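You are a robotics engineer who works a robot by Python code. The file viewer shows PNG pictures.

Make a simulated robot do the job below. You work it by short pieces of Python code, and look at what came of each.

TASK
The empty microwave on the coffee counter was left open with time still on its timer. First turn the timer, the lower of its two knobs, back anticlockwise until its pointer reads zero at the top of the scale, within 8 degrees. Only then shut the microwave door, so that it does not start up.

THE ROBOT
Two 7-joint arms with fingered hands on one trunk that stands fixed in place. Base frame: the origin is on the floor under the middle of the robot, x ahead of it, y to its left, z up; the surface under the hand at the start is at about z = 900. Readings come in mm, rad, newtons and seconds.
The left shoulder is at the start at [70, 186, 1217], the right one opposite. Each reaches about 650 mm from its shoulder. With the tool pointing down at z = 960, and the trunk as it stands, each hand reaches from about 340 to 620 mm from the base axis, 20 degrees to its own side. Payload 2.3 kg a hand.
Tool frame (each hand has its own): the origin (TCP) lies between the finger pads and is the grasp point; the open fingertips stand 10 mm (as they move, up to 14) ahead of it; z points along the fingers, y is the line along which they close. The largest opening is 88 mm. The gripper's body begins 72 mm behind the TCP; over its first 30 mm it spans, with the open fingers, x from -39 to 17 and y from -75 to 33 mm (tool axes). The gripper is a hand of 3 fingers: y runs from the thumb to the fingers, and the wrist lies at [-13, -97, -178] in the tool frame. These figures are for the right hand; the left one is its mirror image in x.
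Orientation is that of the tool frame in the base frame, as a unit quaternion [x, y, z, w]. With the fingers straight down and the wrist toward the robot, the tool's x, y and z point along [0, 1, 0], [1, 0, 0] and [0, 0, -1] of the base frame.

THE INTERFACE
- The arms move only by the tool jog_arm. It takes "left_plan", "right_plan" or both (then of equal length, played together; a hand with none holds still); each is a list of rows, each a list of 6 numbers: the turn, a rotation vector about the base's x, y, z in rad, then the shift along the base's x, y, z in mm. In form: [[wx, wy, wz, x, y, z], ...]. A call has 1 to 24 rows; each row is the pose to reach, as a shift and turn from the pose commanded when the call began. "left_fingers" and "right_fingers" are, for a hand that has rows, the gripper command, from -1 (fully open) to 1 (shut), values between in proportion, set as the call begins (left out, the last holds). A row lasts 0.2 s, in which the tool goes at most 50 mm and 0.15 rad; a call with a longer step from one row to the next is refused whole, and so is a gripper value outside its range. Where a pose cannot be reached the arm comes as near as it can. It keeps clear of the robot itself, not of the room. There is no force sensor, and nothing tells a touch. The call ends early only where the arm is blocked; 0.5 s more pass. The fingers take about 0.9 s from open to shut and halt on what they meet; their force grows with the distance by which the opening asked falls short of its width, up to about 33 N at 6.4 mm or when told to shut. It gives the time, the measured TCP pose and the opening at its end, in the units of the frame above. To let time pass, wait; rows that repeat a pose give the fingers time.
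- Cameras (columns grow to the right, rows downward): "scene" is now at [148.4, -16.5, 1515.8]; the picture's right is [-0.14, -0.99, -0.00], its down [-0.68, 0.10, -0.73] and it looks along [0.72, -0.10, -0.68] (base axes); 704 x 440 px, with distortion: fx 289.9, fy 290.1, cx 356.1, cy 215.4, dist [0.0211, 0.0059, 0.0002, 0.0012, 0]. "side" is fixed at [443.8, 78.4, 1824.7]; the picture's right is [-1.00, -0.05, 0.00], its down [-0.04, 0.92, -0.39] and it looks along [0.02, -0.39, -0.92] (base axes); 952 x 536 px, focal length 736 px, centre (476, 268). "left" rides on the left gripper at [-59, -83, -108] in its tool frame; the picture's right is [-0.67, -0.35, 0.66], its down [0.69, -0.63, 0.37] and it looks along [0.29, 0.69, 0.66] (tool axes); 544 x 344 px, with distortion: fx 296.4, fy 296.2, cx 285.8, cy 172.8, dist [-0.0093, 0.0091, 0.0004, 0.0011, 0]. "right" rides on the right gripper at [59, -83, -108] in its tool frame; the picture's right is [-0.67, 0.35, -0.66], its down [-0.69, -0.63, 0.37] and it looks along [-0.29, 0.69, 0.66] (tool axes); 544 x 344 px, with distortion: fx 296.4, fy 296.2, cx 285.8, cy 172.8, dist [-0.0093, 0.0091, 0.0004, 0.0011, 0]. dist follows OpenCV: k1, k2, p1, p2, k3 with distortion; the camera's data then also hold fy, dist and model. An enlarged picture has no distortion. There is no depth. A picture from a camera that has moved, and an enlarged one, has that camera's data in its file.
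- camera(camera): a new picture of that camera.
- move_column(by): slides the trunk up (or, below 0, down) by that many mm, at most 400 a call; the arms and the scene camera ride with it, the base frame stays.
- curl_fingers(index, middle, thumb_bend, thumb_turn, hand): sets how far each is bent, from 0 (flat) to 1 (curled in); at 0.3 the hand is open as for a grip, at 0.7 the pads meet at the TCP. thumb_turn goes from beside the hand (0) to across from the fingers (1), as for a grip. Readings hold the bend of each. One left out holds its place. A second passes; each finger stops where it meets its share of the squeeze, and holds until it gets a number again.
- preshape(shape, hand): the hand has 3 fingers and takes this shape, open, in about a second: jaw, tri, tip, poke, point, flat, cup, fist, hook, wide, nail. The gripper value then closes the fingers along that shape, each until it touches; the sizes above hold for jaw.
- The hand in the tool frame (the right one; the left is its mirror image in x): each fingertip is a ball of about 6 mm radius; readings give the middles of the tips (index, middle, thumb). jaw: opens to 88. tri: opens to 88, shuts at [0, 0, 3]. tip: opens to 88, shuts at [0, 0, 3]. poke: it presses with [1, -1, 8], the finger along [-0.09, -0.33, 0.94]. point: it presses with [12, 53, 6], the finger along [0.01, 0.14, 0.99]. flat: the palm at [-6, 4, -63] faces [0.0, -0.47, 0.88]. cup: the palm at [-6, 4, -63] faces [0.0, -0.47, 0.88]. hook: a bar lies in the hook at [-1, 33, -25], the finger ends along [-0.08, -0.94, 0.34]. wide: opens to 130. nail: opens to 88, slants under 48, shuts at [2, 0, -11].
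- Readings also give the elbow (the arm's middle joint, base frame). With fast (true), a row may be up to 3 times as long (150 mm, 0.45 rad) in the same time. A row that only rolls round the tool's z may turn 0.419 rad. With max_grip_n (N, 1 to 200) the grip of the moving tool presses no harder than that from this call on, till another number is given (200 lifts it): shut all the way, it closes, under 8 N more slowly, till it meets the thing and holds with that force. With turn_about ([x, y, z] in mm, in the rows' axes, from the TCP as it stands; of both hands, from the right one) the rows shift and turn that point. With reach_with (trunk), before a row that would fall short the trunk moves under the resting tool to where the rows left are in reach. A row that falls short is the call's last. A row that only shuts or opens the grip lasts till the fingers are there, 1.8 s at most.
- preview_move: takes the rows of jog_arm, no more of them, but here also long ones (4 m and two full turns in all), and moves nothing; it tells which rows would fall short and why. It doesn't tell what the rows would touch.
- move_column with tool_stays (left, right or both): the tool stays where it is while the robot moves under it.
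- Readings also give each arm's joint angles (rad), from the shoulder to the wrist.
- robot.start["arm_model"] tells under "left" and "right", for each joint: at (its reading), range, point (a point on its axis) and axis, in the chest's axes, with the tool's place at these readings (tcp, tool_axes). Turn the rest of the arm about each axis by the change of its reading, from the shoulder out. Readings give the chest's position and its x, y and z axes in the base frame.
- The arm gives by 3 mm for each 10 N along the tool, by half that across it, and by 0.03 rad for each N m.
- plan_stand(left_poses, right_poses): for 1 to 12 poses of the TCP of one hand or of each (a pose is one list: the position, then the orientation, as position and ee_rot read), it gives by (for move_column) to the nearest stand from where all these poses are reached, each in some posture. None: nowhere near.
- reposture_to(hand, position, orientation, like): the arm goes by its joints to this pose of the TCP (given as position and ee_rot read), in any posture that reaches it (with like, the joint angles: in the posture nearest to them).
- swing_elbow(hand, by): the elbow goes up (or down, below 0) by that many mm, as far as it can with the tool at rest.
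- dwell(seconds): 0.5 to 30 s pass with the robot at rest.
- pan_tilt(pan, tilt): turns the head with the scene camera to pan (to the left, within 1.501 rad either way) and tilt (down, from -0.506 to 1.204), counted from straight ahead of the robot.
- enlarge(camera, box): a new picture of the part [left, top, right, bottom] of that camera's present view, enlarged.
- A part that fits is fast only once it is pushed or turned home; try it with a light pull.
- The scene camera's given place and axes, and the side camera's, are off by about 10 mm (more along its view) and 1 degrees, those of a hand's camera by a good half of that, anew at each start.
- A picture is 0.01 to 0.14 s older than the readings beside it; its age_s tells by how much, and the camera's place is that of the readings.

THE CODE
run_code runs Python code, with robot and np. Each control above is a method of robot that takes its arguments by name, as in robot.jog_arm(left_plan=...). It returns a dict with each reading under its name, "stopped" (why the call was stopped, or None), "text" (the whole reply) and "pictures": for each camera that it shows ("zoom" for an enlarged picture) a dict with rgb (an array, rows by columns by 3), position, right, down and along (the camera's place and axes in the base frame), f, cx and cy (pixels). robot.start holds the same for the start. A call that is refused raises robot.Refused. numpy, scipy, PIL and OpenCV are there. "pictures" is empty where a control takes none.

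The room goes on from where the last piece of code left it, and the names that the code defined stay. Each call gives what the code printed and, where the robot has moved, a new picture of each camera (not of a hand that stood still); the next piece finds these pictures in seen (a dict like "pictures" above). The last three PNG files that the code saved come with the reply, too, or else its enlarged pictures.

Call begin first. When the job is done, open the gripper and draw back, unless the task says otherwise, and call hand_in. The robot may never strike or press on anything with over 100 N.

Request:
begin()

```text
The code runs in /workdir/runs/start0.
time_s: 0.0
left_position: [380.3, 26.1, 1208.6]
left_ee_rot: [0.707, 0.707, 0.0, -0.001]
left_gripper_width: 87.5
left_shape: jaw
left_bend: [0.3, 0.3, 0.3, 0.97]
left_fingertips: [[-5.1, 49.2, 1.2], [9.2, 50.7, 2.5], [0.0, -49.9, 1.2]]
left_joint angles: [2.496, 0.347, 1.299, 1.834, 1.782, 1.337, -1.714]
left_elbow: [209.1, 243.8, 1392.5]
right_position: [349.3, -303.9, 1168.2]
right_ee_rot: [0.708, 0.706, 0.0, -0.001]
right_gripper_width: 87.7
right_shape: jaw
right_bend: [0.3, 0.3, 0.3, 0.97]
right_fingertips: [[5.2, 48.7, 2.2], [-9.1, 50.3, 2.7], [0.5, -51.0, 0.8]]
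right_joint angles: [2.918, 1.517, 0.838, 2.131, -1.562, -1.524, 0.6]
right_elbow: [90.7, -415.4, 1240.7]
trunk travel left (down, up): [-775.0, 65.0]
chest position: [4.2, -2.6, 1217.0]
chest axes: [[1.0, 0.0, -0.0035], [0.0, 1.0, 0.0022], [0.0035, -0.0022, 1.0]]
head pan, tilt: [-0.14, 0.749]
at 0 s; pictures: scene, right, left, side
```

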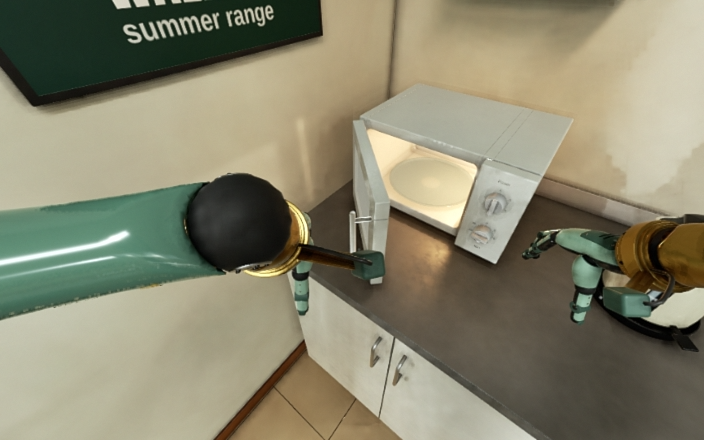

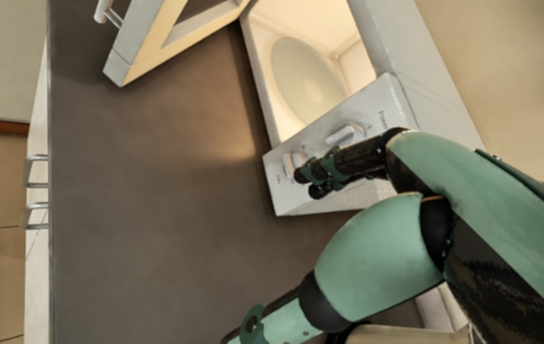

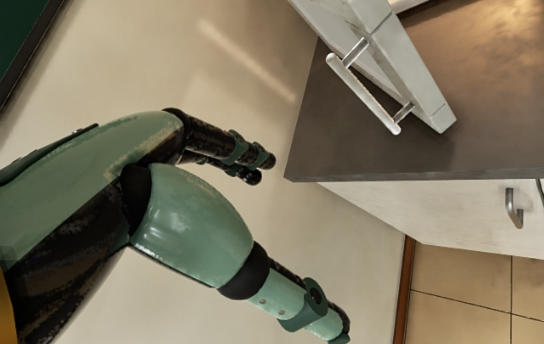

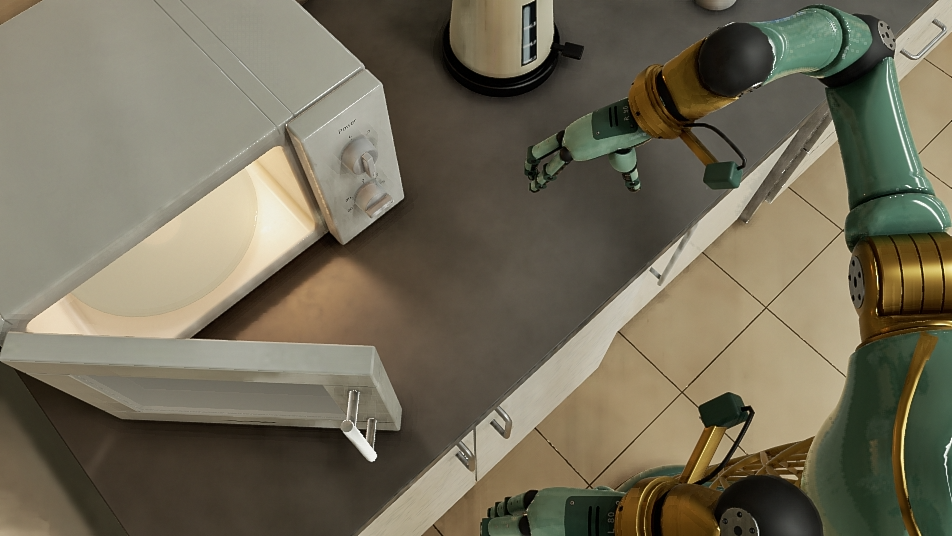

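```python
import json
print(robot.start.keys())
print(robot.start["arm_model"])
for k,v in robot.start["pictures"].items():
    print(k,{a:b for a,b in v.items() if a!='rgb'})
z1=robot.enlarge(camera="scene",box=[440,160,540,270])
z2=robot.enlarge(camera="side",box=[300,100,430,250])
z3=robot.enlarge(camera="right",box=[250,60,420,230])
```

```text
dict_keys(['stopped', 'text', 'time_s', 'left_position', 'left_ee_rot', 'left_gripper_width', 'left_shape', 'left_bend', 'left_fingertips', 'left_joint angles', 'left_elbow', 'right_position', 'right_ee_rot', 'right_gripper_width', 'right_shape', 'right_bend', 'right_fingertips', 'right_joint angles', 'right_elbow', 'trunk travel left (down, up)', 'chest position', 'chest axes', 'head pan, tilt', 'pictures', 'arm_model'])
{'left': {'at': [2.49634, 0.3468, 1.29835, 1.83399, 1.78268, 1.33779, -1.71444], 'range': [[-1.15192, 2.96706], [-0.40143, 2.56563], [-2.56563, 2.56563], [0.03491, 2.51327], [-2.86234, 2.86234], [-2.00713, 2.00713], [-3.00197, 3.00197]], 'point': [[65.8, 134.9, -0.3], [65.8, 188.6, -0.5], [104.4, 212.1, 51.2], [204.0, 245.9, 174.1], [236.0, 183.0, 185.0], [272.0, 44.7, 171.1], [305.4, 44.6, 127.4]], 'axis': [[0.0, -1.0, 0.0022], [-0.801, 0.0013, 0.5986], [-0.563, -0.3416, -0.7526], [0.7167, 0.2516, -0.6504], [-0.2509, 0.9632, 0.0961], [0.7868, 0.1451, 0.5999], [-0.6066, 0.0024, 0.795]], 'slides': [False, False, False, False, False, False, False], 'tcp': [370.0, 31.5, -6.0], 'tool_axes': [[-0.0002, 1.0, -0.0031], [1.0, 0.0002, 0.006], [0.006, -0.0031, -1.0]]}, 'right': {'at': [2.91871, 1.51704, 0.83723, 2.1307, -1.5619, -1.52367, 0.60074], 'range': [[-1.15192, 2.96706], [-0.40143, 2.56563], [-2.56563, 2.56563], [0.03491, 2.51327], [-2.86234, 2.86234], [-2.00713, 2.00713], [-3.00197, 3.00197]], 'point': [[65.7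, -129.5, 0.2], [65.7, -183.2, 0.4], [66.6, -251.8, 4.1], [87.2, -410.7, 26.2], [143.6, -391.5, 65.5], [241.9, -310.3, 131.7], [275.3, -310.5, 88.0]], 'axis': [[0.0, -1.0, 0.0022], [0.976, -0.0005, -0.2176], [0.0117, -0.9984, 0.0547], [-0.5795, 0.0378, 0.8141], [0.6842, 0.5652, 0.4608], [0.4479, -0.8244, 0.3461], [0.6072, -0.0037, -0.7946]], 'slides': [False, False, False, False, False, False, False], 'tcp': [340.0, -298.4, -45.6], 'tool_axes': [[0.0015, 1.0, -0.0035], [1.0, -0.0015, 0.0067], [0.0067, -0.0035, -1.0]]}}
scene {'position': array([ 148.4,  -16.5, 1515.8]), 'right': array([-0.1391, -0.9903, -0.0017]), 'down': array([-0.6771,  0.0963, -0.7296]), 'along': array([ 0.7226, -0.1003, -0.6839]), 'f': 289.9, 'cx': 356.1, 'cy': 215.4, 'fy': 290.1, 'dist': array([0.0211, 0.0059, 0.0002, 0.0012, 0.    ]), 'model': 'radial', 'age_s': 0.03}
right {'position': array([ 265. , -244.1, 1277. ]), 'right': array([ 0.3472, -0.6711,  0.6551]), 'down': array([-0.6303, -0.6843, -0.3669]), 'along': array([ 0.6945, -0.2855, -0.6606]), 'f': 296.4, 'cx': 285.8, 'cy': 172.8, 'fy': 296.2, 'dist': array([-0.0093,  0.0091,  0.0004,  0.0011,  0.    ]), 'model': 'radial', 'age_s': 0.038}
left {'position': array([ 296. ,  -31.8, 1316.9]), 'right': array([-0.3491, -0.6686, -0.6566]), 'down': array([-0.6308,  0.6859, -0.363 ]), 'along': array([ 0.6931,  0.2875, -0.6611]), 'f': 296.4, 'cx': 285.8, 'cy': 172.8, 'fy': 296.2, 'dist': array([-0.0093,  0.0091,  0.0004,  0.0011,  0.    ]), 'model': 'radial', 'age_s': 0.034}
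side {'position': array([ 443.8,   78.4, 1824.7]), 'right': array([-0.9989, -0.0478,  0.    ]), 'down': array([-0.044 ,  0.9179, -0.3943]), 'along': array([ 0.0189, -0.3939, -0.919 ]), 'f': 736.3, 'cx': 476.0, 'cy': 268.0, 'age_s': 0.102}
at 0 s; pictures: 002_zoom.png, 003_zoom.png, 004_zoom.png
```

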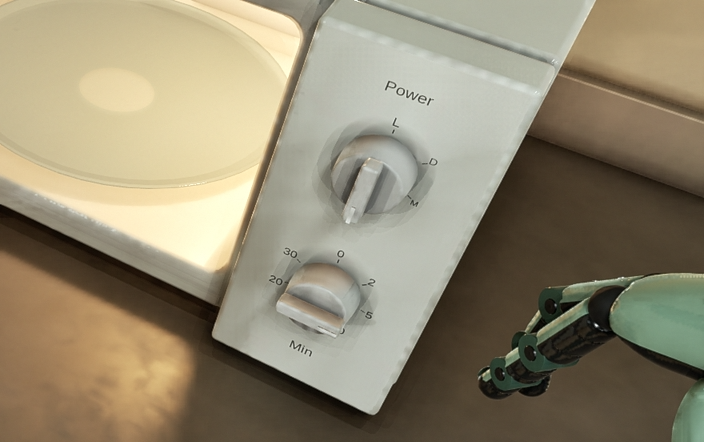

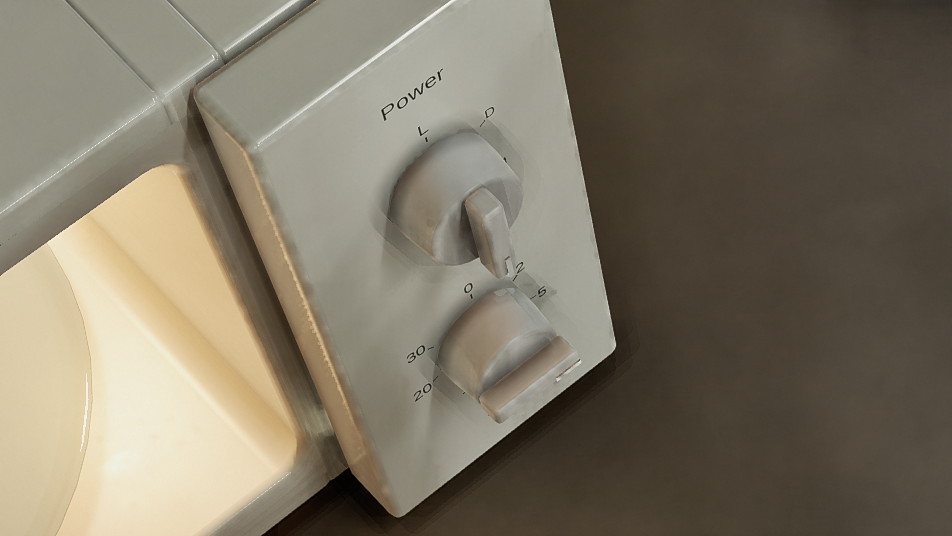

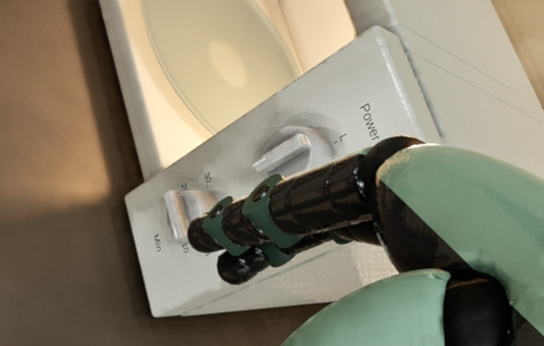

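```python
import cv2
from PIL import Image
from scipy.spatial.transform import Rotation as Rot
np.set_printoptions(precision=3,suppress=True)
def ray(p,u,v):
    if 'dist' in p and p.get('dist') is not None and np.any(np.array(p['dist'])!=0):
        K=np.array([[p['f'],0,p['cx']],[0,p.get('fy',p['f']),p['cy']],[0,0,1]])
        x,y=cv2.undistortPoints(np.array([[[u,v]]],float),K,np.array(p['dist']))[0,0]
    else:
        x=(u-p['cx'])/p['f'];y=(v-p['cy'])/p.get('fy',p['f'])
    d=p['along']+x*p['right']+y*p['down']
    return np.array(p['position']),d/np.linalg.norm(d)
def proj(p,X):
    X=np.array(X,float)-p['position']
    c=np.array([X@p['right'],X@p['down'],X@p['along']])
    K=np.array([[p['f'],0,p['cx']],[0,p.get('fy',p['f']),p['cy']],[0,0,1]])
    d=np.array(p['dist'],float) if p.get('dist') is not None else np.zeros(5)
    return cv2.projectPoints(c.reshape(1,3),np.zeros(3),np.zeros(3),K,d)[0].ravel()
def tri(obs):
    A=np.zeros((3,3));b=np.zeros(3);rs=[ray(*o) for o in obs]
    for o,d in rs:
        M=np.eye(3)-np.outer(d,d);A+=M;b+=M@o
    X=np.linalg.solve(A,b)
    return X,[round(float(np.linalg.norm(np.cross(X-o,d))),1) for o,d in rs]
def onplane(p,u,v,P0,n):
    o,d=ray(p,u,v);return o+d*((np.array(P0)-o)@n)/(d@n)
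Z1=z1['pictures']['zoom'];Z2=z2['pictures']['zoom'];Z3=z3['pictures']['zoom']
print({a:b for a,b in Z1.items() if a!='rgb'})
S=robot.start['pictures']
for nm,obs in dict(
 zero=[(Z1,339,260),(Z2,471,297)],
 L=[(Z1,394,131),(Z2,427,139),(Z3,335,143)],
 t30=[(Z1,299,260),(Z2,431,349),(Z3,209,189)],
 BL=[(Z1,213,336),(Z2,398,517),(Z3,125,197)],
 BR=[(Z1,375,414),(Z2,615,346),(Z3,151,316)],
 TL=[(Z1,324,22),(Z2,256,150),(Z3,378,38)],
 ).items(): print(nm,*tri(obs))
a=robot.enlarge(camera="scene",box=[458,212,508,262])
b=robot.enlarge(camera="side",box=[345,172,405,228])
Z4=a['pictures']['zoom'];Z5=b['pictures']['zoom']
```

```text
{'position': array([ 148.4,  -16.5, 1515.8]), 'right': array([-0.139, -0.99 , -0.002]), 'down': array([-0.677,  0.096, -0.73 ]), 'along': array([ 0.723, -0.1  , -0.684]), 'f': 1168.2, 'cx': -182.8, 'cy': 222.3, 'age_s': 0.03}
zero [ 607.956 -394.516 1004.578] [9.5, 9.5]
L [ 605.826 -390.087 1109.862] [10.6, 8.0, 2.7]
t30 [ 621.405 -377.006  995.719] [9.7, 9.2, 1.1]
BL [ 646.365 -353.071  899.84 ] [10.5, 8.4, 2.2]
BR [ 568.315 -432.384  898.511] [10.8, 7.9, 2.9]
TL [ 646.832 -356.23  1156.017] [9.4, 9.5, 0.6]
at 0 s; pictures: 005_zoom.png, 006_zoom.png
```

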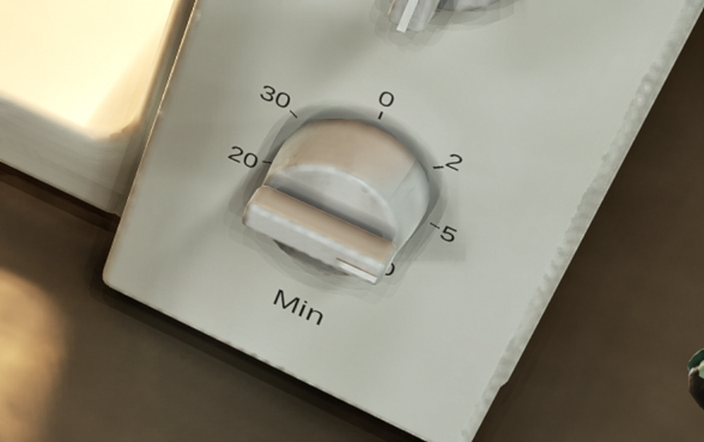

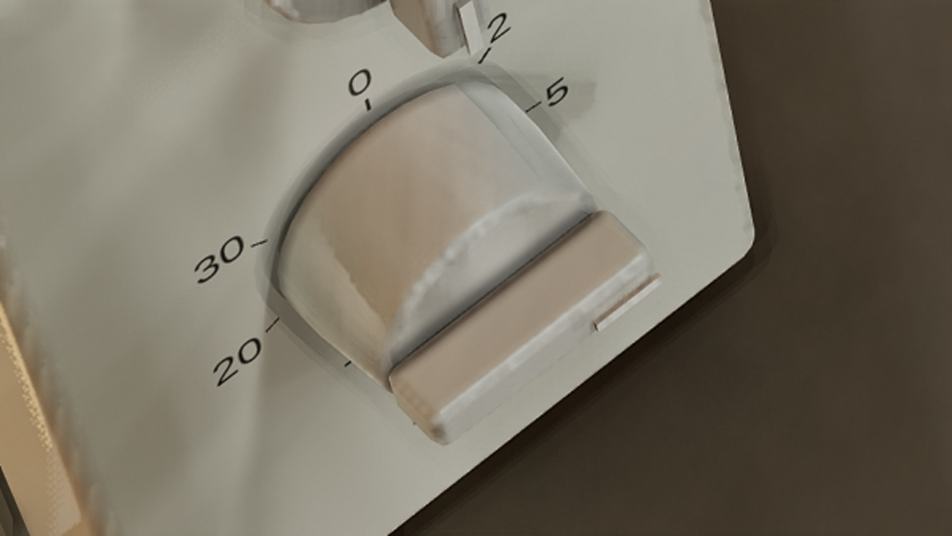

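```python
sc,sd,rc,lc=S['scene'],S['side'],S['right'],S['left']
for nm,obs in dict(
 door_top_in=[(sc,390,203),(sd,375,346)],
 door_top_out=[(sc,374,205),(sd,370,376)],
 door_bot_in=[(sc,382,283),(sd,402,407),(rc,121,87),(lc,456,120)],
 door_bot_out=[(sc,370,283),(sd,400,430),(rc,103,71),(lc,441,133)],
 hinge_in=[(sc,364,120),(sd,8,332)],
 hinge_out=[(sc,353,120),(sd,0,360)],
 handle_top=[(sc,352,213),(sd,347,425),(lc,331,58)],
 handle_bot=[(sc,353,252),(sd,372,458),(lc,397,131)],
 ptr_tip=[(Z4,377,280),(Z5,660,278)],
 ptr_in=[(Z4,338,261),(Z5,597,328)],
 bar_L=[(Z4,246,215),(Z5,440,432)],
 zero=[(Z4,381,115),(Z5,368,104)],
 t2=[(Z4,438,167),(Z5,485,56)],
 t5=[(Z4,434,225),(Z5,533,107)],
 t20=[(Z4,266,162),(Z5,272,325)],
 t30=[(Z4,293,114),(Z5,259,243)],
 ).items(): print(nm,*tri(obs))
up=np.array([0,0,1.])
for uv in [(500,97),(442,50),(560,50),(583,52)]: print(uv,onplane(sd,*uv,[0,0,905],up))
for uv in [(360,535),(830,100)]: print('edge',uv,onplane(sd,*uv,[0,0,900],up))
```

```text
door_top_in [ 548.738 -129.799 1158.585] [6.8, 6.8]
door_top_out [ 551.146 -100.684 1155.389] [6.0, 6.0]
door_bot_in [ 547.126 -127.141  902.733] [8.9, 5.1, 3.2, 6.1]
door_bot_out [547.069 -98.731 904.555] [7.4, 5.9, 4.8, 4.8]
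hinge_in [ 900.003 -132.059 1157.952] [11.5, 11.5]
hinge_out [ 896.572 -102.259 1161.948] [10.4, 10.4]
handle_top [ 573.448  -59.721 1121.351] [7.4, 4.9, 2.7]
handle_bot [565.994 -56.571 985.155] [19.1, 11.2, 14.1]
ptr_tip [ 570.559 -383.797  978.468] [8.9, 8.9]
ptr_in [ 578.391 -375.85   978.736] [9.2, 9.2]
bar_L [ 598.308 -358.511  978.778] [8.7, 8.7]
zero [ 608.114 -394.947 1003.715] [9.1, 9.1]
t2 [ 594.8   -408.171  994.657] [9.1, 9.1]
t5 [ 591.116 -412.059  974.252] [9.0, 9.0]
t20 [ 624.535 -378.395  970.327] [9.0, 9.0]
t30 [ 623.155 -379.803  991.309] [9.0, 9.0]
(500, 97) [ 439.975 -598.107  905.   ]
(442, 50) [ 533.28  -682.184  905.   ]
(560, 50) [ 349.76  -690.966  905.   ]
(583, 52) [ 314.026 -688.795  905.   ]
edge (360, 535) [583.392  31.801 900.   ]
edge (830, 100) [ -59.594 -620.191  900.   ]
at 0 s; pictures: none, as the robot has not moved
```

```python
from scipy.optimize import least_squares
AM=robot.start['arm_model']
st=dict(robot.start)
def fk(hand,q,state=None,dz=0):
    state=state or st
    m=AM[hand];R=np.eye(3);t=np.zeros(3);pts=[]
    for i in range(7):
        p=np.array(m['point'][i]);a=np.array(m['axis'][i]);a=a/np.linalg.norm(a)
        pts.append(R@p+t)
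        Ri=Rot.from_rotvec(a*(q[i]-m['at'][i])).as_matrix()
        t=t+R@(p-Ri@p);R=R@Ri
    C=np.array(state['chest axes']).T;c=np.array(state['chest position'])+[0,0,dz]
    return C@(R@np.array(m['tcp'])+t)+c, C@R@np.array(m['tool_axes']).T, np.array([C@p+c for p in pts])
print(fk('right',st['right_joint angles']))
def ik(hand,P,R,q0,dz=0,w=0.02):
    lo,hi=np.array(AM[hand]['range']).T
    def f(q):
        p,r,_=fk(hand,q,dz=dz)
        return np.r_[(p-P)/10,Rot.from_matrix(r@R.T).as_rotvec()*20,w*(q-q0)]
    s=least_squares(f,np.clip(q0,lo+.02,hi-.02),bounds=(lo+.01,hi-.01))
    return s.x,np.linalg.norm(s.fun[:6])
nin=np.array([.7071,-.7071,0]);rt=np.array([-.7071,-.7071,0])
def Rtool(phi,tilt=0):
    ph=np.radians(phi);z=nin/np.linalg.norm(nin);y=-(np.cos(ph)*up+np.sin(ph)*rt/np.linalg.norm(rt))
    R=np.c_[np.cross(y,z),y,z]
    return R@Rot.from_euler('x',tilt,degrees=True).as_matrix()
K=np.array([595,-382,978.])
for dz in (0,-100):
    q=np.array(st['right_joint angles'])
    for phi in (0,20,45,20,0,-20,-45,-70,-90):
        q,e=ik('right',K,Rtool(phi),q,dz)
        pts=fk('right',q,dz=dz)[2]
        print(dz,phi,q.round(2),round(e,2),'elb',pts[3].round(),'wr',pts[5].round())
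print(robot.plan_stand(right_poses=[list(K)+list(Rot.from_matrix(Rtool(p)).as_quat()) for p in (45,0,-45,-90)])['text'])
```

```text
(array([ 343.977, -300.914, 1169.522]), array([[ 0.001,  1.   ,  0.003],
       [ 1.   , -0.001, -0.002],
       [-0.002,  0.003, -1.   ]]), array([[  69.901, -132.1  , 1216.685],
       [  69.901, -185.801, 1216.767],
       [  70.818, -254.409, 1220.315],
       [  91.501, -413.356, 1241.999],
       [ 148.031, -394.218, 1281.143],
       [ 246.536, -313.121, 1347.166],
       [ 279.776, -313.239, 1303.343]]))
0 0 [ 1.45  0.29  0.58  0.54 -1.87 -0.67 -1.45] 0.0 elb [ 289. -239. 1172.] wr [ 478. -247. 1075.]
0 20 [ 1.53  0.5   0.72  0.87 -2.39 -0.56 -0.85] 0.0 elb [ 277. -282. 1191.] wr [ 454. -271. 1073.]
0 45 [ 1.17  0.76  1.62  0.97 -2.85 -0.49 -0.85] 1.36 elb [ 238. -326. 1146.] wr [ 435. -304. 1070.]
0 20 [ 1.25  0.62  1.49  0.87 -2.68 -0.73 -1.24] 0.0 elb [ 259. -300. 1151.] wr [ 454. -271. 1073.]
0 0 [ 1.26  0.4   1.47  0.54 -2.54 -0.85 -1.65] 0.0 elb [ 279. -254. 1148.] wr [ 478. -247. 1075.]
0 -20 [ 1.3   0.17  0.8   0.21 -1.93 -0.86 -1.92] 1.29 elb [ 286. -208. 1140.] wr [ 485. -228. 1069.]
0 -45 [ 1.29  0.08  0.24  0.21 -1.53 -0.99 -2.14] 3.47 elb [ 283. -199. 1132.] wr [ 480. -211. 1053.]
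0 -70 [ 1.24  0.04  0.05  0.21 -1.54 -1.12 -2.37] 5.31 elb [ 278. -194. 1120.] wr [ 471. -201. 1030.]
0 -90 [ 1.18  0.02 -0.08  0.21 -1.6  -1.2  -2.56] 6.41 elb [ 273. -193. 1109.] wr [ 461. -200. 1010.]
-100 0 [ 1.83  0.42  0.6   0.92 -1.88 -0.83 -1.51] 0.0 elb [ 282. -267. 1154.] wr [ 478. -247. 1075.]
-100 20 [ 1.88  0.6   0.68  1.13 -2.17 -0.69 -1.09] 0.0 elb [ 263. -303. 1160.] wr [ 454. -271. 1073.]
-100 45 [ 1.75  0.85  0.97  1.29 -2.69 -0.59 -0.59] 0.0 elb [ 235. -345. 1134.] wr [ 427. -298. 1055.]
-100 20 [ 1.8   0.67  0.89  1.13 -2.26 -0.77 -1.18] 0.0 elb [ 259. -314. 1146.] wr [ 454. -271. 1073.]
-100 0 [ 1.75  0.5   0.88  0.92 -2.07 -0.94 -1.57] 0.0 elb [ 278. -280. 1139.] wr [ 478. -247. 1075.]
-100 -20 [ 1.62  0.3   0.88  0.55 -1.98 -1.09 -1.96] 0.0 elb [ 294. -236. 1113.] wr [ 501. -224. 1065.]
-100 -45 [ 1.49  0.08  0.33  0.21 -1.54 -1.14 -2.34] 1.38 elb [ 296. -196. 1077.] wr [ 505. -205. 1040.]
-100 -70 [ 1.42  0.02  0.01  0.21 -1.46 -1.23 -2.55] 2.82 elb [ 293. -191. 1060.] wr [ 499. -195. 1009.]
-100 -90 [ 1.36  0.01 -0.12  0.21 -1.52 -1.29 -2.73] 3.54 elb [ 289. -190. 1046.] wr [ 491. -195.  982.]
by: None
at 0 s; pictures: scene, side
```

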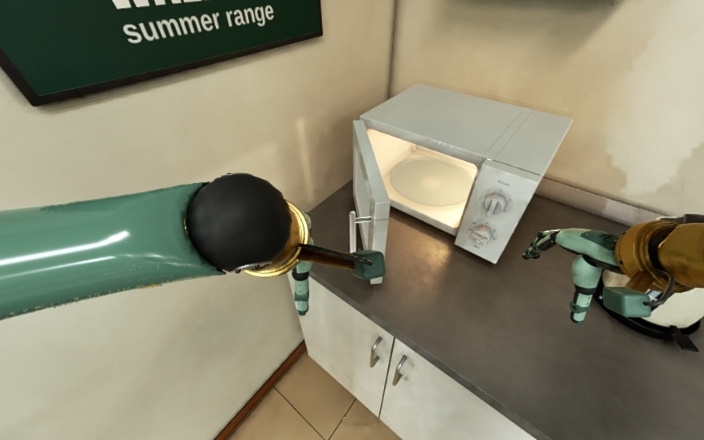

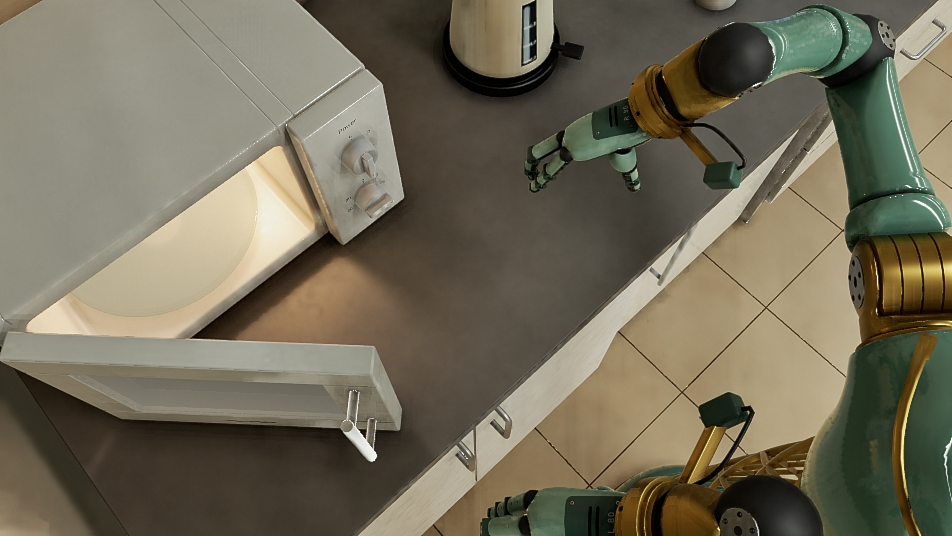

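```python
def upd(r):
    for k,v in r.items():
        if k not in('pictures','text'): st[k]=v
    return r
def pose(h): return np.array(st[h+'_position'],float),Rot.from_quat(st[h+'_ee_rot']).as_matrix()
def rows_to(h,P,R,mm=25,rad=0.1,start=None):
    p0,R0=start or pose(h)
    w=Rot.from_matrix(R@R0.T).as_rotvec();d=np.array(P)-p0
    n=int(max(1,np.ceil(np.linalg.norm(w)/rad),np.ceil(np.linalg.norm(d)/mm)))
    return [list(np.r_[w*i/n,d*i/n]) for i in range(1,n+1)]
def report(h,r):
    p,R=pose(h)
    print('stopped',r.get('stopped'),'t',st['time_s'],'p',p,'q',np.round(st[h+'_joint angles'],2),'w',st[h+'_gripper_width'],'elb',st[h+'_elbow'],'chest',st['chest position'])
def go(h,P,R,mm=25,rad=0.1,**kw):
    rows=rows_to(h,P,R,mm,rad);assert len(rows)<=24,len(rows)
    r=upd(robot.jog_arm(**{h+'_plan':rows},**kw));report(h,r)
    p,Rm=pose(h);print('  err',p-P,np.degrees(Rot.from_matrix(Rm@R.T).as_rotvec()))
    return r
for dz in (-130,-170,-210):
    q=np.array([1.88,0.6,0.68,1.13,-2.17,-0.69,-1.09])
    for phi in (55,45,20,0,-20,-35,-45):
        q,e=ik('right',K,Rtool(phi),q,dz)
        pts=fk('right',q,dz=dz)[2]
        print(dz,phi,q.round(2),round(e,2),'elb',pts[3].round(),'wr',pts[5].round())
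Ppre=K-100*nin+[0,0,150]
rows=rows_to('right',Ppre,Rtool(20),25,0.1);print(len(rows))
p0,R0=pose('right');q=np.array(st['right_joint angles'])
for r_ in rows:
    P=p0+r_[3:];R=Rot.from_rotvec(r_[:3]).as_matrix()@R0
    q,e=ik('right',P,R,q);pts=fk('right',q)[2]
    print(q.round(2),round(e,2),P.round(),'wr',pts[5].round(),'cam',(P+R@[59,-83,-108]).round())
print(robot.preview_move(right_plan=rows)['text'])
```

```text
-130 55 [ 1.75  0.94  1.08  1.36 -2.78 -0.57 -0.49] 0.0 elb [ 221. -359. 1103.] wr [ 418. -307. 1044.]
-130 45 [ 1.84  0.87  0.98  1.32 -2.56 -0.62 -0.73] 0.0 elb [ 230. -348. 1117.] wr [ 427. -298. 1055.]
-130 20 [ 1.87  0.69  0.92  1.16 -2.19 -0.82 -1.28] 0.0 elb [ 254. -317. 1129.] wr [ 454. -271. 1073.]
-130 0 [ 1.82  0.52  0.9   0.94 -2.04 -0.99 -1.64] 0.0 elb [ 275. -284. 1124.] wr [ 478. -247. 1075.]
-130 -20 [ 1.71  0.32  0.88  0.62 -1.97 -1.14 -1.99] 0.0 elb [ 293. -241. 1102.] wr [ 501. -224. 1065.]
-130 -35 [ 1.57  0.12  0.63  0.21 -1.72 -1.15 -2.32] 0.41 elb [ 299. -199. 1068.] wr [ 510. -210. 1050.]
-130 -45 [ 1.56  0.07  0.26  0.21 -1.44 -1.17 -2.4 ] 1.07 elb [ 298. -195. 1062.] wr [ 509. -204. 1038.]
-170 55 [ 1.92  0.94  1.01  1.38 -2.59 -0.58 -0.63] 0.0 elb [ 216. -359. 1087.] wr [ 418. -307. 1044.]
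-170 45 [ 1.98  0.86  0.92  1.33 -2.38 -0.63 -0.87] 0.0 elb [ 225. -347. 1099.] wr [ 427. -298. 1055.]
-170 20 [ 1.98  0.68  0.89  1.15 -2.06 -0.85 -1.39] 0.0 elb [ 249. -315. 1110.] wr [ 454. -271. 1073.]
-170 0 [ 1.93  0.51  0.87  0.93 -1.94 -1.03 -1.73] 0.0 elb [ 271. -282. 1105.] wr [ 478. -247. 1075.]
-170 -20 [ 1.81  0.32  0.84  0.62 -1.89 -1.17 -2.07] 0.0 elb [ 290. -241. 1084.] wr [ 501. -224. 1065.]
-170 -35 [ 1.66  0.12  0.65  0.21 -1.71 -1.2  -2.41] 0.3 elb [ 300. -198. 1048.] wr [ 512. -210. 1050.]
-170 -45 [ 1.65  0.07  0.29  0.21 -1.44 -1.21 -2.48] 0.87 elb [ 300. -195. 1042.] wr [ 512. -203. 1037.]
-210 55 [ 2.07  0.91  0.93  1.37 -2.39 -0.58 -0.77] 0.0 elb [ 213. -355. 1069.] wr [ 418. -307. 1044.]
-210 45 [ 2.11  0.83  0.88  1.31 -2.2  -0.64 -1.02] 0.0 elb [ 221. -343. 1080.] wr [ 427. -298. 1055.]
-210 20 [ 2.08  0.65  0.87  1.1  -1.92 -0.88 -1.52] 0.0 elb [ 246. -310. 1088.] wr [ 454. -271. 1073.]
-210 0 [ 2.01  0.48  0.85  0.87 -1.83 -1.06 -1.85] 0.0 elb [ 268. -275. 1083.] wr [ 478. -247. 1075.]
-210 -20 [ 1.88  0.28  0.82  0.53 -1.8  -1.21 -2.2 ] 0.0 elb [ 289. -233. 1060.] wr [ 501. -224. 1065.]
-210 -35 [ 1.75  0.11  0.55  0.21 -1.58 -1.23 -2.49] 0.45 elb [ 299. -199. 1029.] wr [ 510. -210. 1049.]
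-210 -45 [ 1.74  0.06  0.21  0.21 -1.34 -1.24 -2.57] 0.94 elb [ 299. -195. 1022.] wr [ 511. -203. 1036.]
24
[ 2.87  1.43  0.81  2.07 -1.56 -1.46  0.52] 0.0 [ 357. -304. 1167.] wr [ 263. -310. 1347.] cam [ 272. -243. 1272.]
[ 2.83  1.37  0.8   2.05 -1.56 -1.42  0.45] 0.0 [ 364. -305. 1165.] wr [ 274. -303. 1347.] cam [ 277. -241. 1267.]
[ 2.79  1.3   0.79  2.02 -1.56 -1.39  0.38] 0.0 [ 371. -305. 1163.] wr [ 284. -295. 1346.] cam [ 282. -239. 1262.]
[ 2.75  1.24  0.79  2.   -1.57 -1.36  0.32] 0.0 [ 378. -305. 1162.] wr [ 293. -287. 1345.] cam [ 286. -238. 1257.]
[ 2.72  1.19  0.79  1.98 -1.58 -1.33  0.26] 0.0 [ 386. -305. 1160.] wr [ 302. -280. 1343.] cam [ 291. -238. 1252.]
[ 2.68  1.13  0.78  1.96 -1.59 -1.31  0.19] 0.0 [ 393. -306. 1158.] wr [ 310. -272. 1340.] cam [ 295. -238. 1247.]
[ 2.65  1.08  0.78  1.94 -1.6  -1.29  0.13] 0.0 [ 400. -306. 1156.] wr [ 318. -264. 1337.] cam [ 300. -238. 1241.]
[ 2.62  1.04  0.78  1.92 -1.62 -1.28  0.07] 0.0 [ 408. -306. 1155.] wr [ 326. -256. 1334.] cam [ 304. -238. 1236.]
[ 2.59  0.99  0.78  1.91 -1.64 -1.26  0.01] 0.0 [ 415. -307. 1153.] wr [ 332. -249. 1329.] cam [ 308. -240. 1232.]
[ 2.56  0.95  0.77  1.89 -1.66 -1.25 -0.04] 0.0 [ 422. -307. 1151.] wr [ 338. -242. 1324.] cam [ 313. -241. 1227.]
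[ 2.53  0.91  0.76  1.88 -1.69 -1.23 -0.1 ] 0.0 [ 430. -307. 1150.] wr [ 344. -235. 1319.] cam [ 317. -243. 1222.]
[ 2.51  0.87  0.76  1.87 -1.72 -1.22 -0.16] 0.0 [ 437. -308. 1148.] wr [ 349. -228. 1313.] cam [ 321. -245. 1218.]
[ 2.49  0.84  0.75  1.86 -1.75 -1.2  -0.21] 0.0 [ 444. -308. 1146.] wr [ 354. -222. 1307.] cam [ 326. -248. 1213.]
[ 2.46  0.81  0.74  1.85 -1.78 -1.19 -0.26] 0.0 [ 451. -308. 1145.] wr [ 358. -217. 1300.] cam [ 331. -251. 1209.]
[ 2.44  0.78  0.72  1.84 -1.81 -1.18 -0.32] 0.0 [ 459. -309. 1143.] wr [ 362. -212. 1293.] cam [ 335. -255. 1206.]
[ 2.42  0.75  0.71  1.84 -1.85 -1.16 -0.37] 0.0 [ 466. -309. 1141.] wr [ 366. -208. 1286.] cam [ 340. -258. 1202.]
[ 2.4   0.72  0.69  1.83 -1.89 -1.14 -0.42] 0.0 [ 473. -309. 1140.] wr [ 369. -204. 1278.] cam [ 345. -262. 1199.]
[ 2.38  0.7   0.68  1.82 -1.92 -1.13 -0.47] 0.0 [ 481. -309. 1138.] wr [ 371. -201. 1271.] cam [ 351. -266. 1196.]
[ 2.37  0.68  0.66  1.82 -1.97 -1.11 -0.52] 0.0 [ 488. -310. 1136.] wr [ 374. -199. 1263.] cam [ 356. -271. 1194.]
[ 2.35  0.65  0.64  1.81 -2.01 -1.09 -0.58] 0.0 [ 495. -310. 1135.] wr [ 376. -198. 1255.] cam [ 362. -275. 1191.]
[ 2.33  0.64  0.62  1.8  -2.05 -1.07 -0.63] 0.0 [ 502. -310. 1133.] wr [ 378. -197. 1247.] cam [ 369. -280. 1189.]
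[ 2.32  0.62  0.59  1.79 -2.1  -1.05 -0.68] 0.0 [ 510. -311. 1131.] wr [ 380. -198. 1239.] cam [ 375. -285. 1188.]
[ 2.3   0.6   0.57  1.78 -2.15 -1.02 -0.72] 0.0 [ 517. -311. 1130.] wr [ 382. -199. 1231.] cam [ 382. -289. 1187.]
[ 2.29  0.59  0.55  1.77 -2.19 -1.   -0.77] 0.0 [ 524. -311. 1128.] wr [ 383. -201. 1223.] cam [ 389. -294. 1186.]
every row is in reach
right fingertips at the last pose, as now bent (base frame): [[531.0, -303.0, 1081.0], [542.0, -294.0, 1084.0], [510.0, -323.0, 1175.0]]
at 0 s; pictures: scene, side
```

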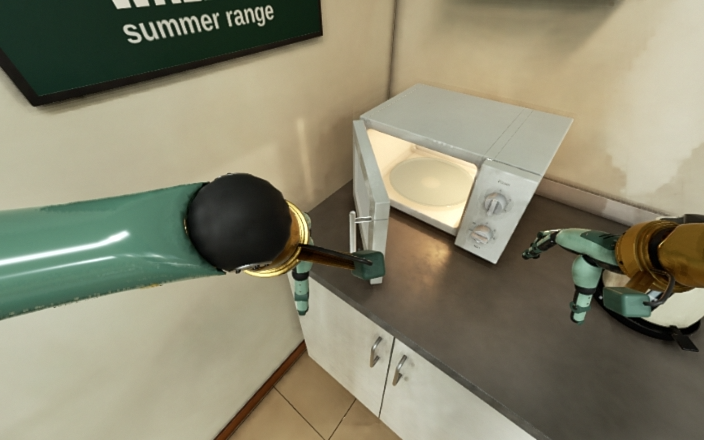

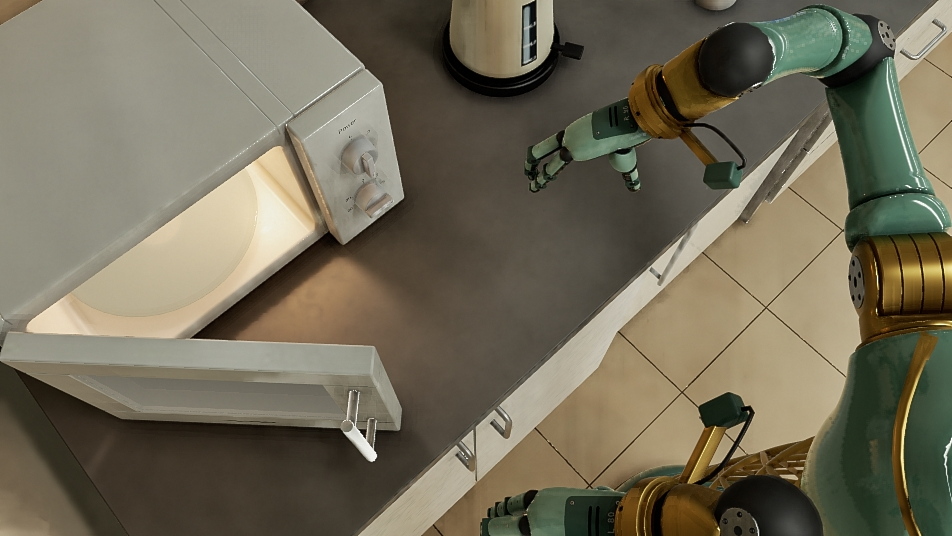

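```python
r=go('right',Ppre,Rtool(20))
V={}
V['a']=r['pictures']; V['a_st']=dict(st)
```

```text
stopped None t 5.3 p [ 525.  -309.5 1128.6] q [ 2.26  0.66  0.64  1.82 -2.22 -1.08 -0.82] w 87.8 elb [225.8, -312.7, 1322.9] chest [6.4, -1.5, 1216.8]
  err [0.71 1.79 0.6 ] [-0.01   0.163  0.164]
at 5 s; pictures: scene, right, side
```

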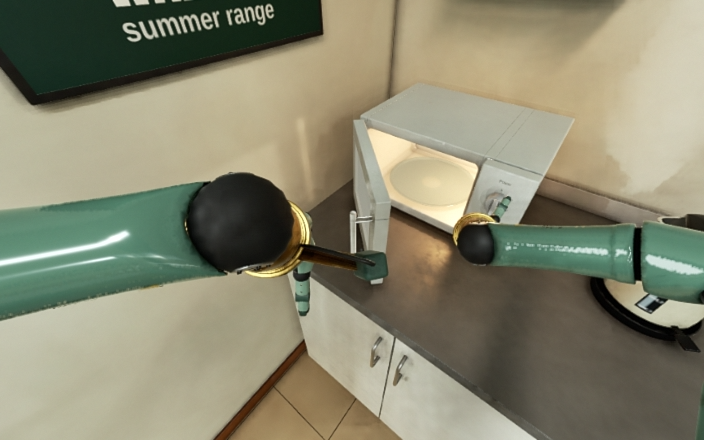

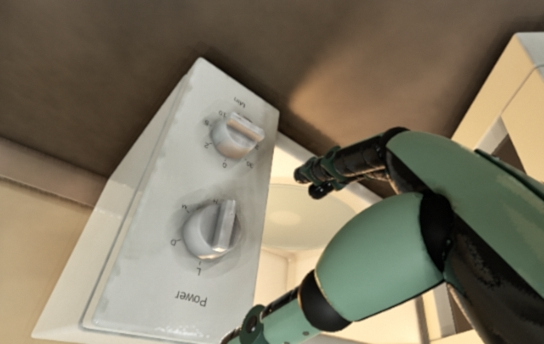

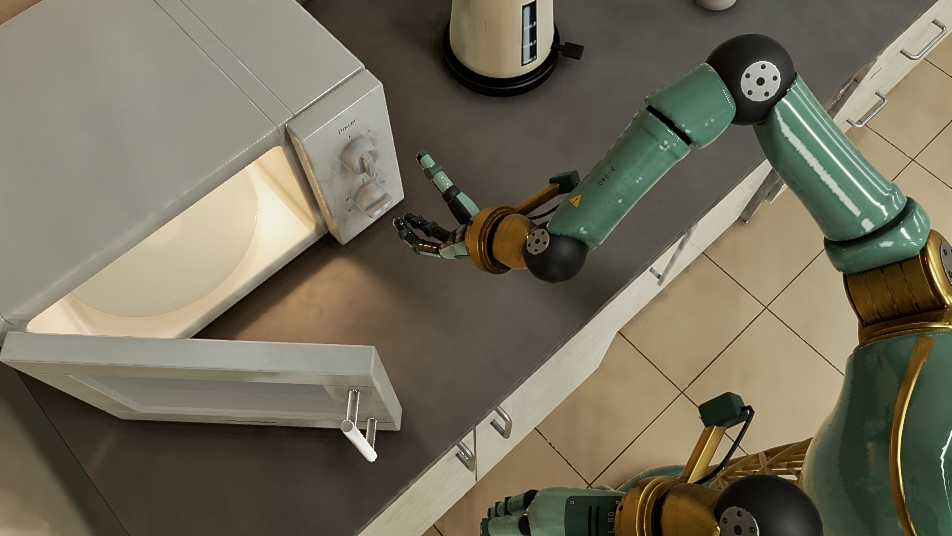

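```python
def zoom_at(cam,pic,X,half=55):
    u,v=proj(pic,X);H,W=pic['rgb'].shape[:2]
    hw=half*W/H
    box=[int(max(0,u-hw)),int(max(0,v-half)),int(min(W,u+hw)),int(min(H,v+half))]
    return robot.enlarge(camera=cam,box=box)['pictures']['zoom']
Kp=np.array([607,-394,978.])
ZV={}
def snap(name,half=55,X=None):
    c=robot.camera(camera='right');upd(c);pic=c['pictures']['right']
    z=zoom_at('right',pic,Kp if X is None else X,half)
    ZV[name]=dict(full=pic,z=z,pose=pose('right'))
    Image.fromarray(z['rgb']).resize((z['rgb'].shape[1]*2,z['rgb'].shape[0]*2),Image.LANCZOS).save(f'z_{name}.png')
snap('a',45)
r=upd(robot.jog_arm(right_plan=[[0]*6]*2,right_fingers=-0.45));report('right',r)
r=upd(robot.move_column(by=-130));report('right',r)
snap('b',60)
```

```text
stopped None t 7.5 p [ 521.6 -310.  1128.9] q [ 2.27  0.66  0.63  1.83 -2.22 -1.08 -0.81] w 63.0 elb [227.6, -314.6, 1320.8] chest [6.2, -1.5, 1216.8]
stopped None t 9.6 p [ 522.2 -310.   999.1] q [ 2.26  0.66  0.65  1.83 -2.23 -1.09 -0.82] w 63.0 elb [229.0, -317.2, 1190.9] chest [5.0, -1.8, 1087.4]
at 10 s; pictures: scene, right, left, side, z_a.png, z_b.png
```

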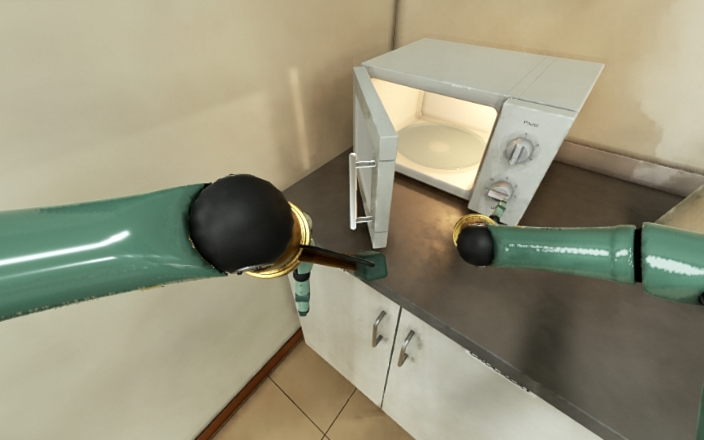

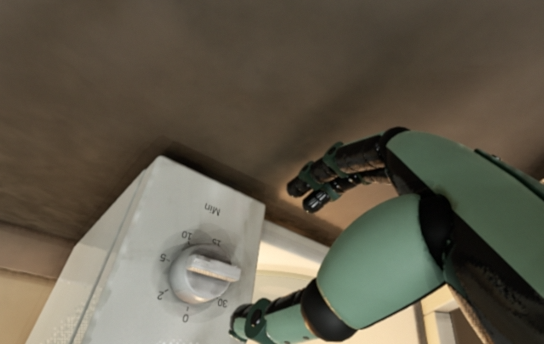

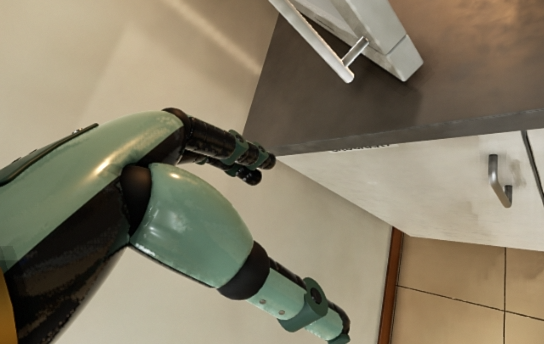

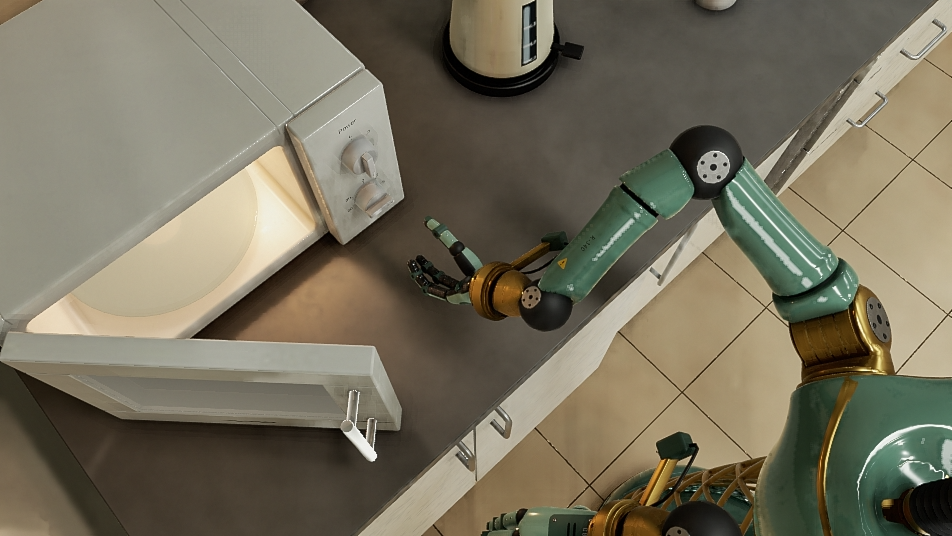

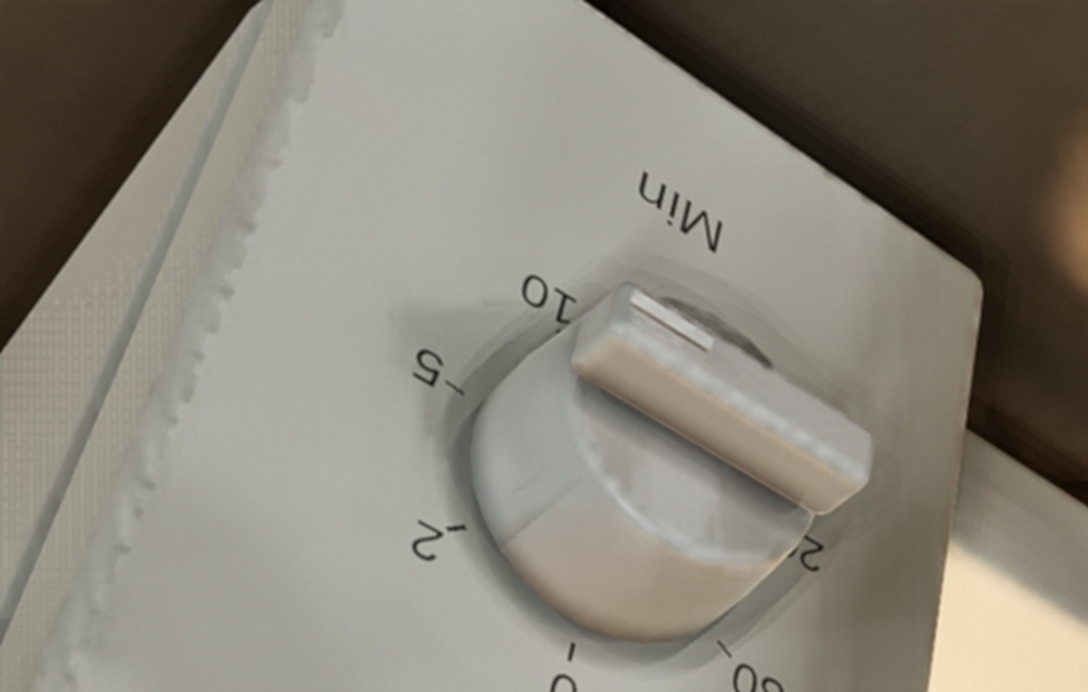

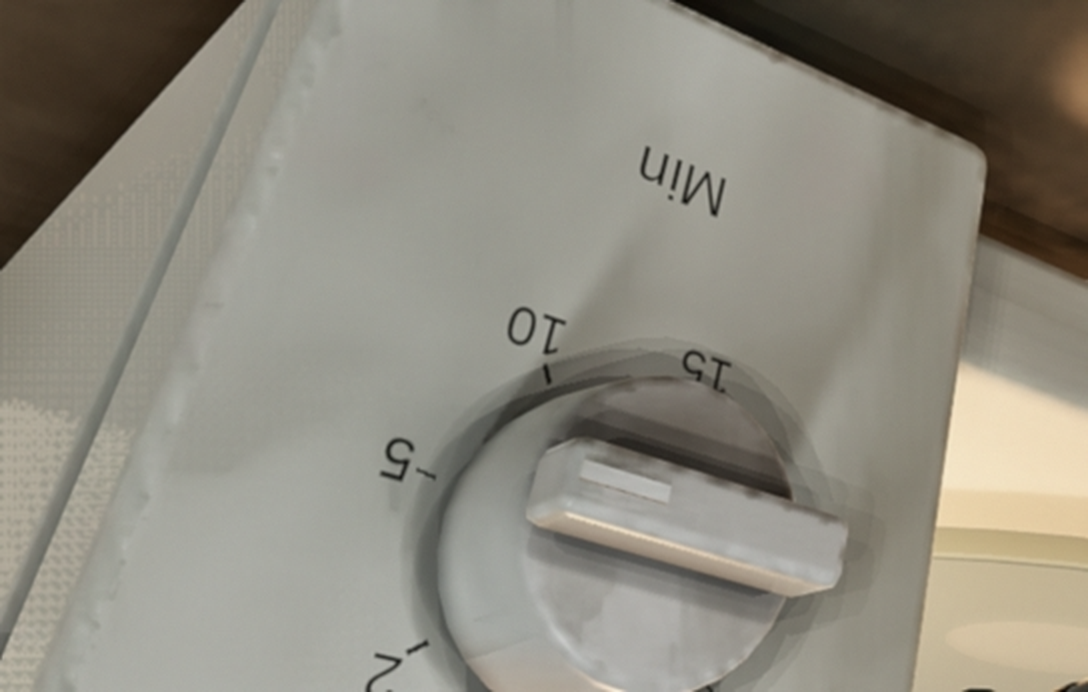

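```python
za,zb=ZV['a']['z'],ZV['b']['z']
for z in (za,zb): print({a:b for a,b in z.items() if a!='rgb'},z['rgb'].shape, proj(z,Kp)*2)
for k in 'ab': print({a:b for a,b in ZV[k]['full'].items() if a!='rgb'}, proj(ZV[k]['full'],Kp))
h=lambda u,v:(u/2-.25,v/2-.25)
for nm,obs in dict(t5=[(za,*h(455,388)),(zb,*h(426,474))],t2=[(za,*h(457,528)),(zb,*h(418,648))],
  ptr_tip=[(za,*h(634,297)),(zb,*h(583,468))],ptr_in=[(za,*h(711,345)),(zb,*h(669,493))],BL=[(za,*h(981,278)),(zb,*h(985,152))]).items(): print(nm,*tri(obs))
```

```text
{'position': array([ 388.2, -293.1, 1188.1]), 'right': array([ 0.061,  0.993, -0.101]), 'down': array([0.565, 0.049, 0.824]), 'along': array([ 0.823, -0.107, -0.558]), 'f': 1131.2, 'cx': 516.3, 'cy': 375.1, 'age_s': 0.048} (346, 544, 3) [550.299 350.831]
{'position': array([ 386.4, -293.7, 1059.3]), 'right': array([ 0.062,  0.993, -0.099]), 'down': array([0.564, 0.047, 0.824]), 'along': array([ 0.823, -0.107, -0.558]), 'f': 849.4, 'cx': 552.0, 'cy': -14.7, 'age_s': 0.032} (346, 544, 3) [547.595 348.003]
{'position': array([ 388.2, -293.1, 1188.1]), 'right': array([ 0.061,  0.993, -0.101]), 'down': array([0.565, 0.049, 0.824]), 'along': array([ 0.823, -0.107, -0.558]), 'f': 296.4, 'cx': 285.8, 'cy': 172.8, 'fy': 296.2, 'dist': array([-0.009,  0.009,  0.   ,  0.001,  0.   ]), 'model': 'radial', 'age_s': 0.048} [222.718 120.589]
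{'position': array([ 386.4, -293.7, 1059.3]), 'right': array([ 0.062,  0.993, -0.099]), 'down': array([0.564, 0.047, 0.824]), 'along': array([ 0.823, -0.107, -0.558]), 'f': 296.4, 'cx': 285.8, 'cy': 172.8, 'fy': 296.2, 'dist': array([-0.009,  0.009,  0.   ,  0.001,  0.   ]), 'model': 'radial', 'age_s': 0.032} [188.944 238.505]
t5 [ 589.289 -396.619 1001.703] [0.0, 0.0]
t2 [ 592.812 -392.481 1021.123] [0.1, 0.1]
ptr_tip [ 569.289 -368.838 1005.305] [0.0, 0.0]
ptr_in [ 576.935 -361.21  1005.082] [0.0, 0.0]
BL [ 643.688 -344.049  923.803] [0.0, 0.0]
at 10 s; pictures: none, as the robot has not moved
```

```python
Kp=np.array([605,-381,1003.])
cam_t=np.array([59,-83,-108.])
p_,R_=ZV['b']['pose'];f_=ZV['b']['full']
cam_R=R_.T@np.c_[f_['right'],f_['down'],f_['along']];cam_t=R_.T@(f_['position']-p_);print(cam_t,cam_R)
def vcam(P,R):
    c=dict(f_);M=R@cam_R;c.update(position=P+R@cam_t,right=M[:,0],down=M[:,1],along=M[:,2]);return c
Rz=lambda a:Rot.from_euler('z',a,degrees=True).as_matrix()
views=dict(c=(Kp-95*nin+[0,0,15]+15*rt,Rtool(60)),d=(Kp-95*nin+[0,0,20],Rtool(-25)),e=(Kp-95*nin+[0,0,20]+30*rt,Rz(25)@Rtool(10,15)))
for k,(P,R) in views.items():
    c=vcam(P,R);q,e=ik('right',P,R,np.array(st['right_joint angles']))
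    print(k,proj(c,Kp),c['position'],P+R@[-13,-97,-178],q.round(2),e)
```

```text
[  58.688  -85.107 -107.907] [[-0.668 -0.688 -0.284]
 [ 0.35  -0.628  0.695]
 [-0.656  0.365  0.661]]
c [205.203 231.655] [ 378.051 -320.997 1009.728] [ 346.55  -253.371 1077.758] [ 2.13  1.07  0.83  1.96 -2.84 -0.92 -0.26] 4.926809221200734e-05
d [217.2   245.621] [ 449.346 -249.702 1124.936] [ 449.279 -150.642 1105.418] [ 2.08  0.32  0.69  1.28 -1.84 -1.41 -1.69] 6.906847664398288e-05
e [212.54  200.379] [ 374.978 -355.024 1066.263] [ 333.005 -263.388 1072.159] [ 2.39  0.99  0.45  2.02 -2.8  -0.91 -1.02] 3.425059779800291e-05
at 10 s; pictures: none, as the robot has not moved
```

```python
for k in 'dec':
    go('right',*views[k]); snap(k,75)
```

```text
stopped None t 12.3 p [ 537.4 -313.2 1021.4] q [ 2.15  0.26  0.56  1.33 -1.75 -1.34 -1.64] w 63.0 elb [268.6, -233.3, 1197.5] chest [5.7, -1.3, 1087.5]
  err [-0.426  0.626 -1.6  ] [-0.145  0.178  0.432]
stopped None t 14.6 p [ 516.4 -334.6 1025.1] q [ 2.41  0.99  0.45  2.04 -2.77 -0.93 -1.03] w 63.0 elb [174.2, -371.3, 1171.0] chest [4.8, -1.4, 1086.5]
  err [-0.213  0.439  2.1  ] [ 0.288  0.322 -0.334]
stopped None t 17.8 p [ 527.1 -324.2 1017.5] q [ 2.15  1.05  0.8   1.98 -2.83 -0.95 -0.24] w 63.0 elb [187.1, -377.8, 1141.9] chest [4.8, -1.6, 1086.5]
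  err [-0.119  0.232 -0.5  ] [ 0.058 -0.042 -0.365]
at 18 s; pictures: scene, right, side, z_d.png, z_e.png, z_c.png
```

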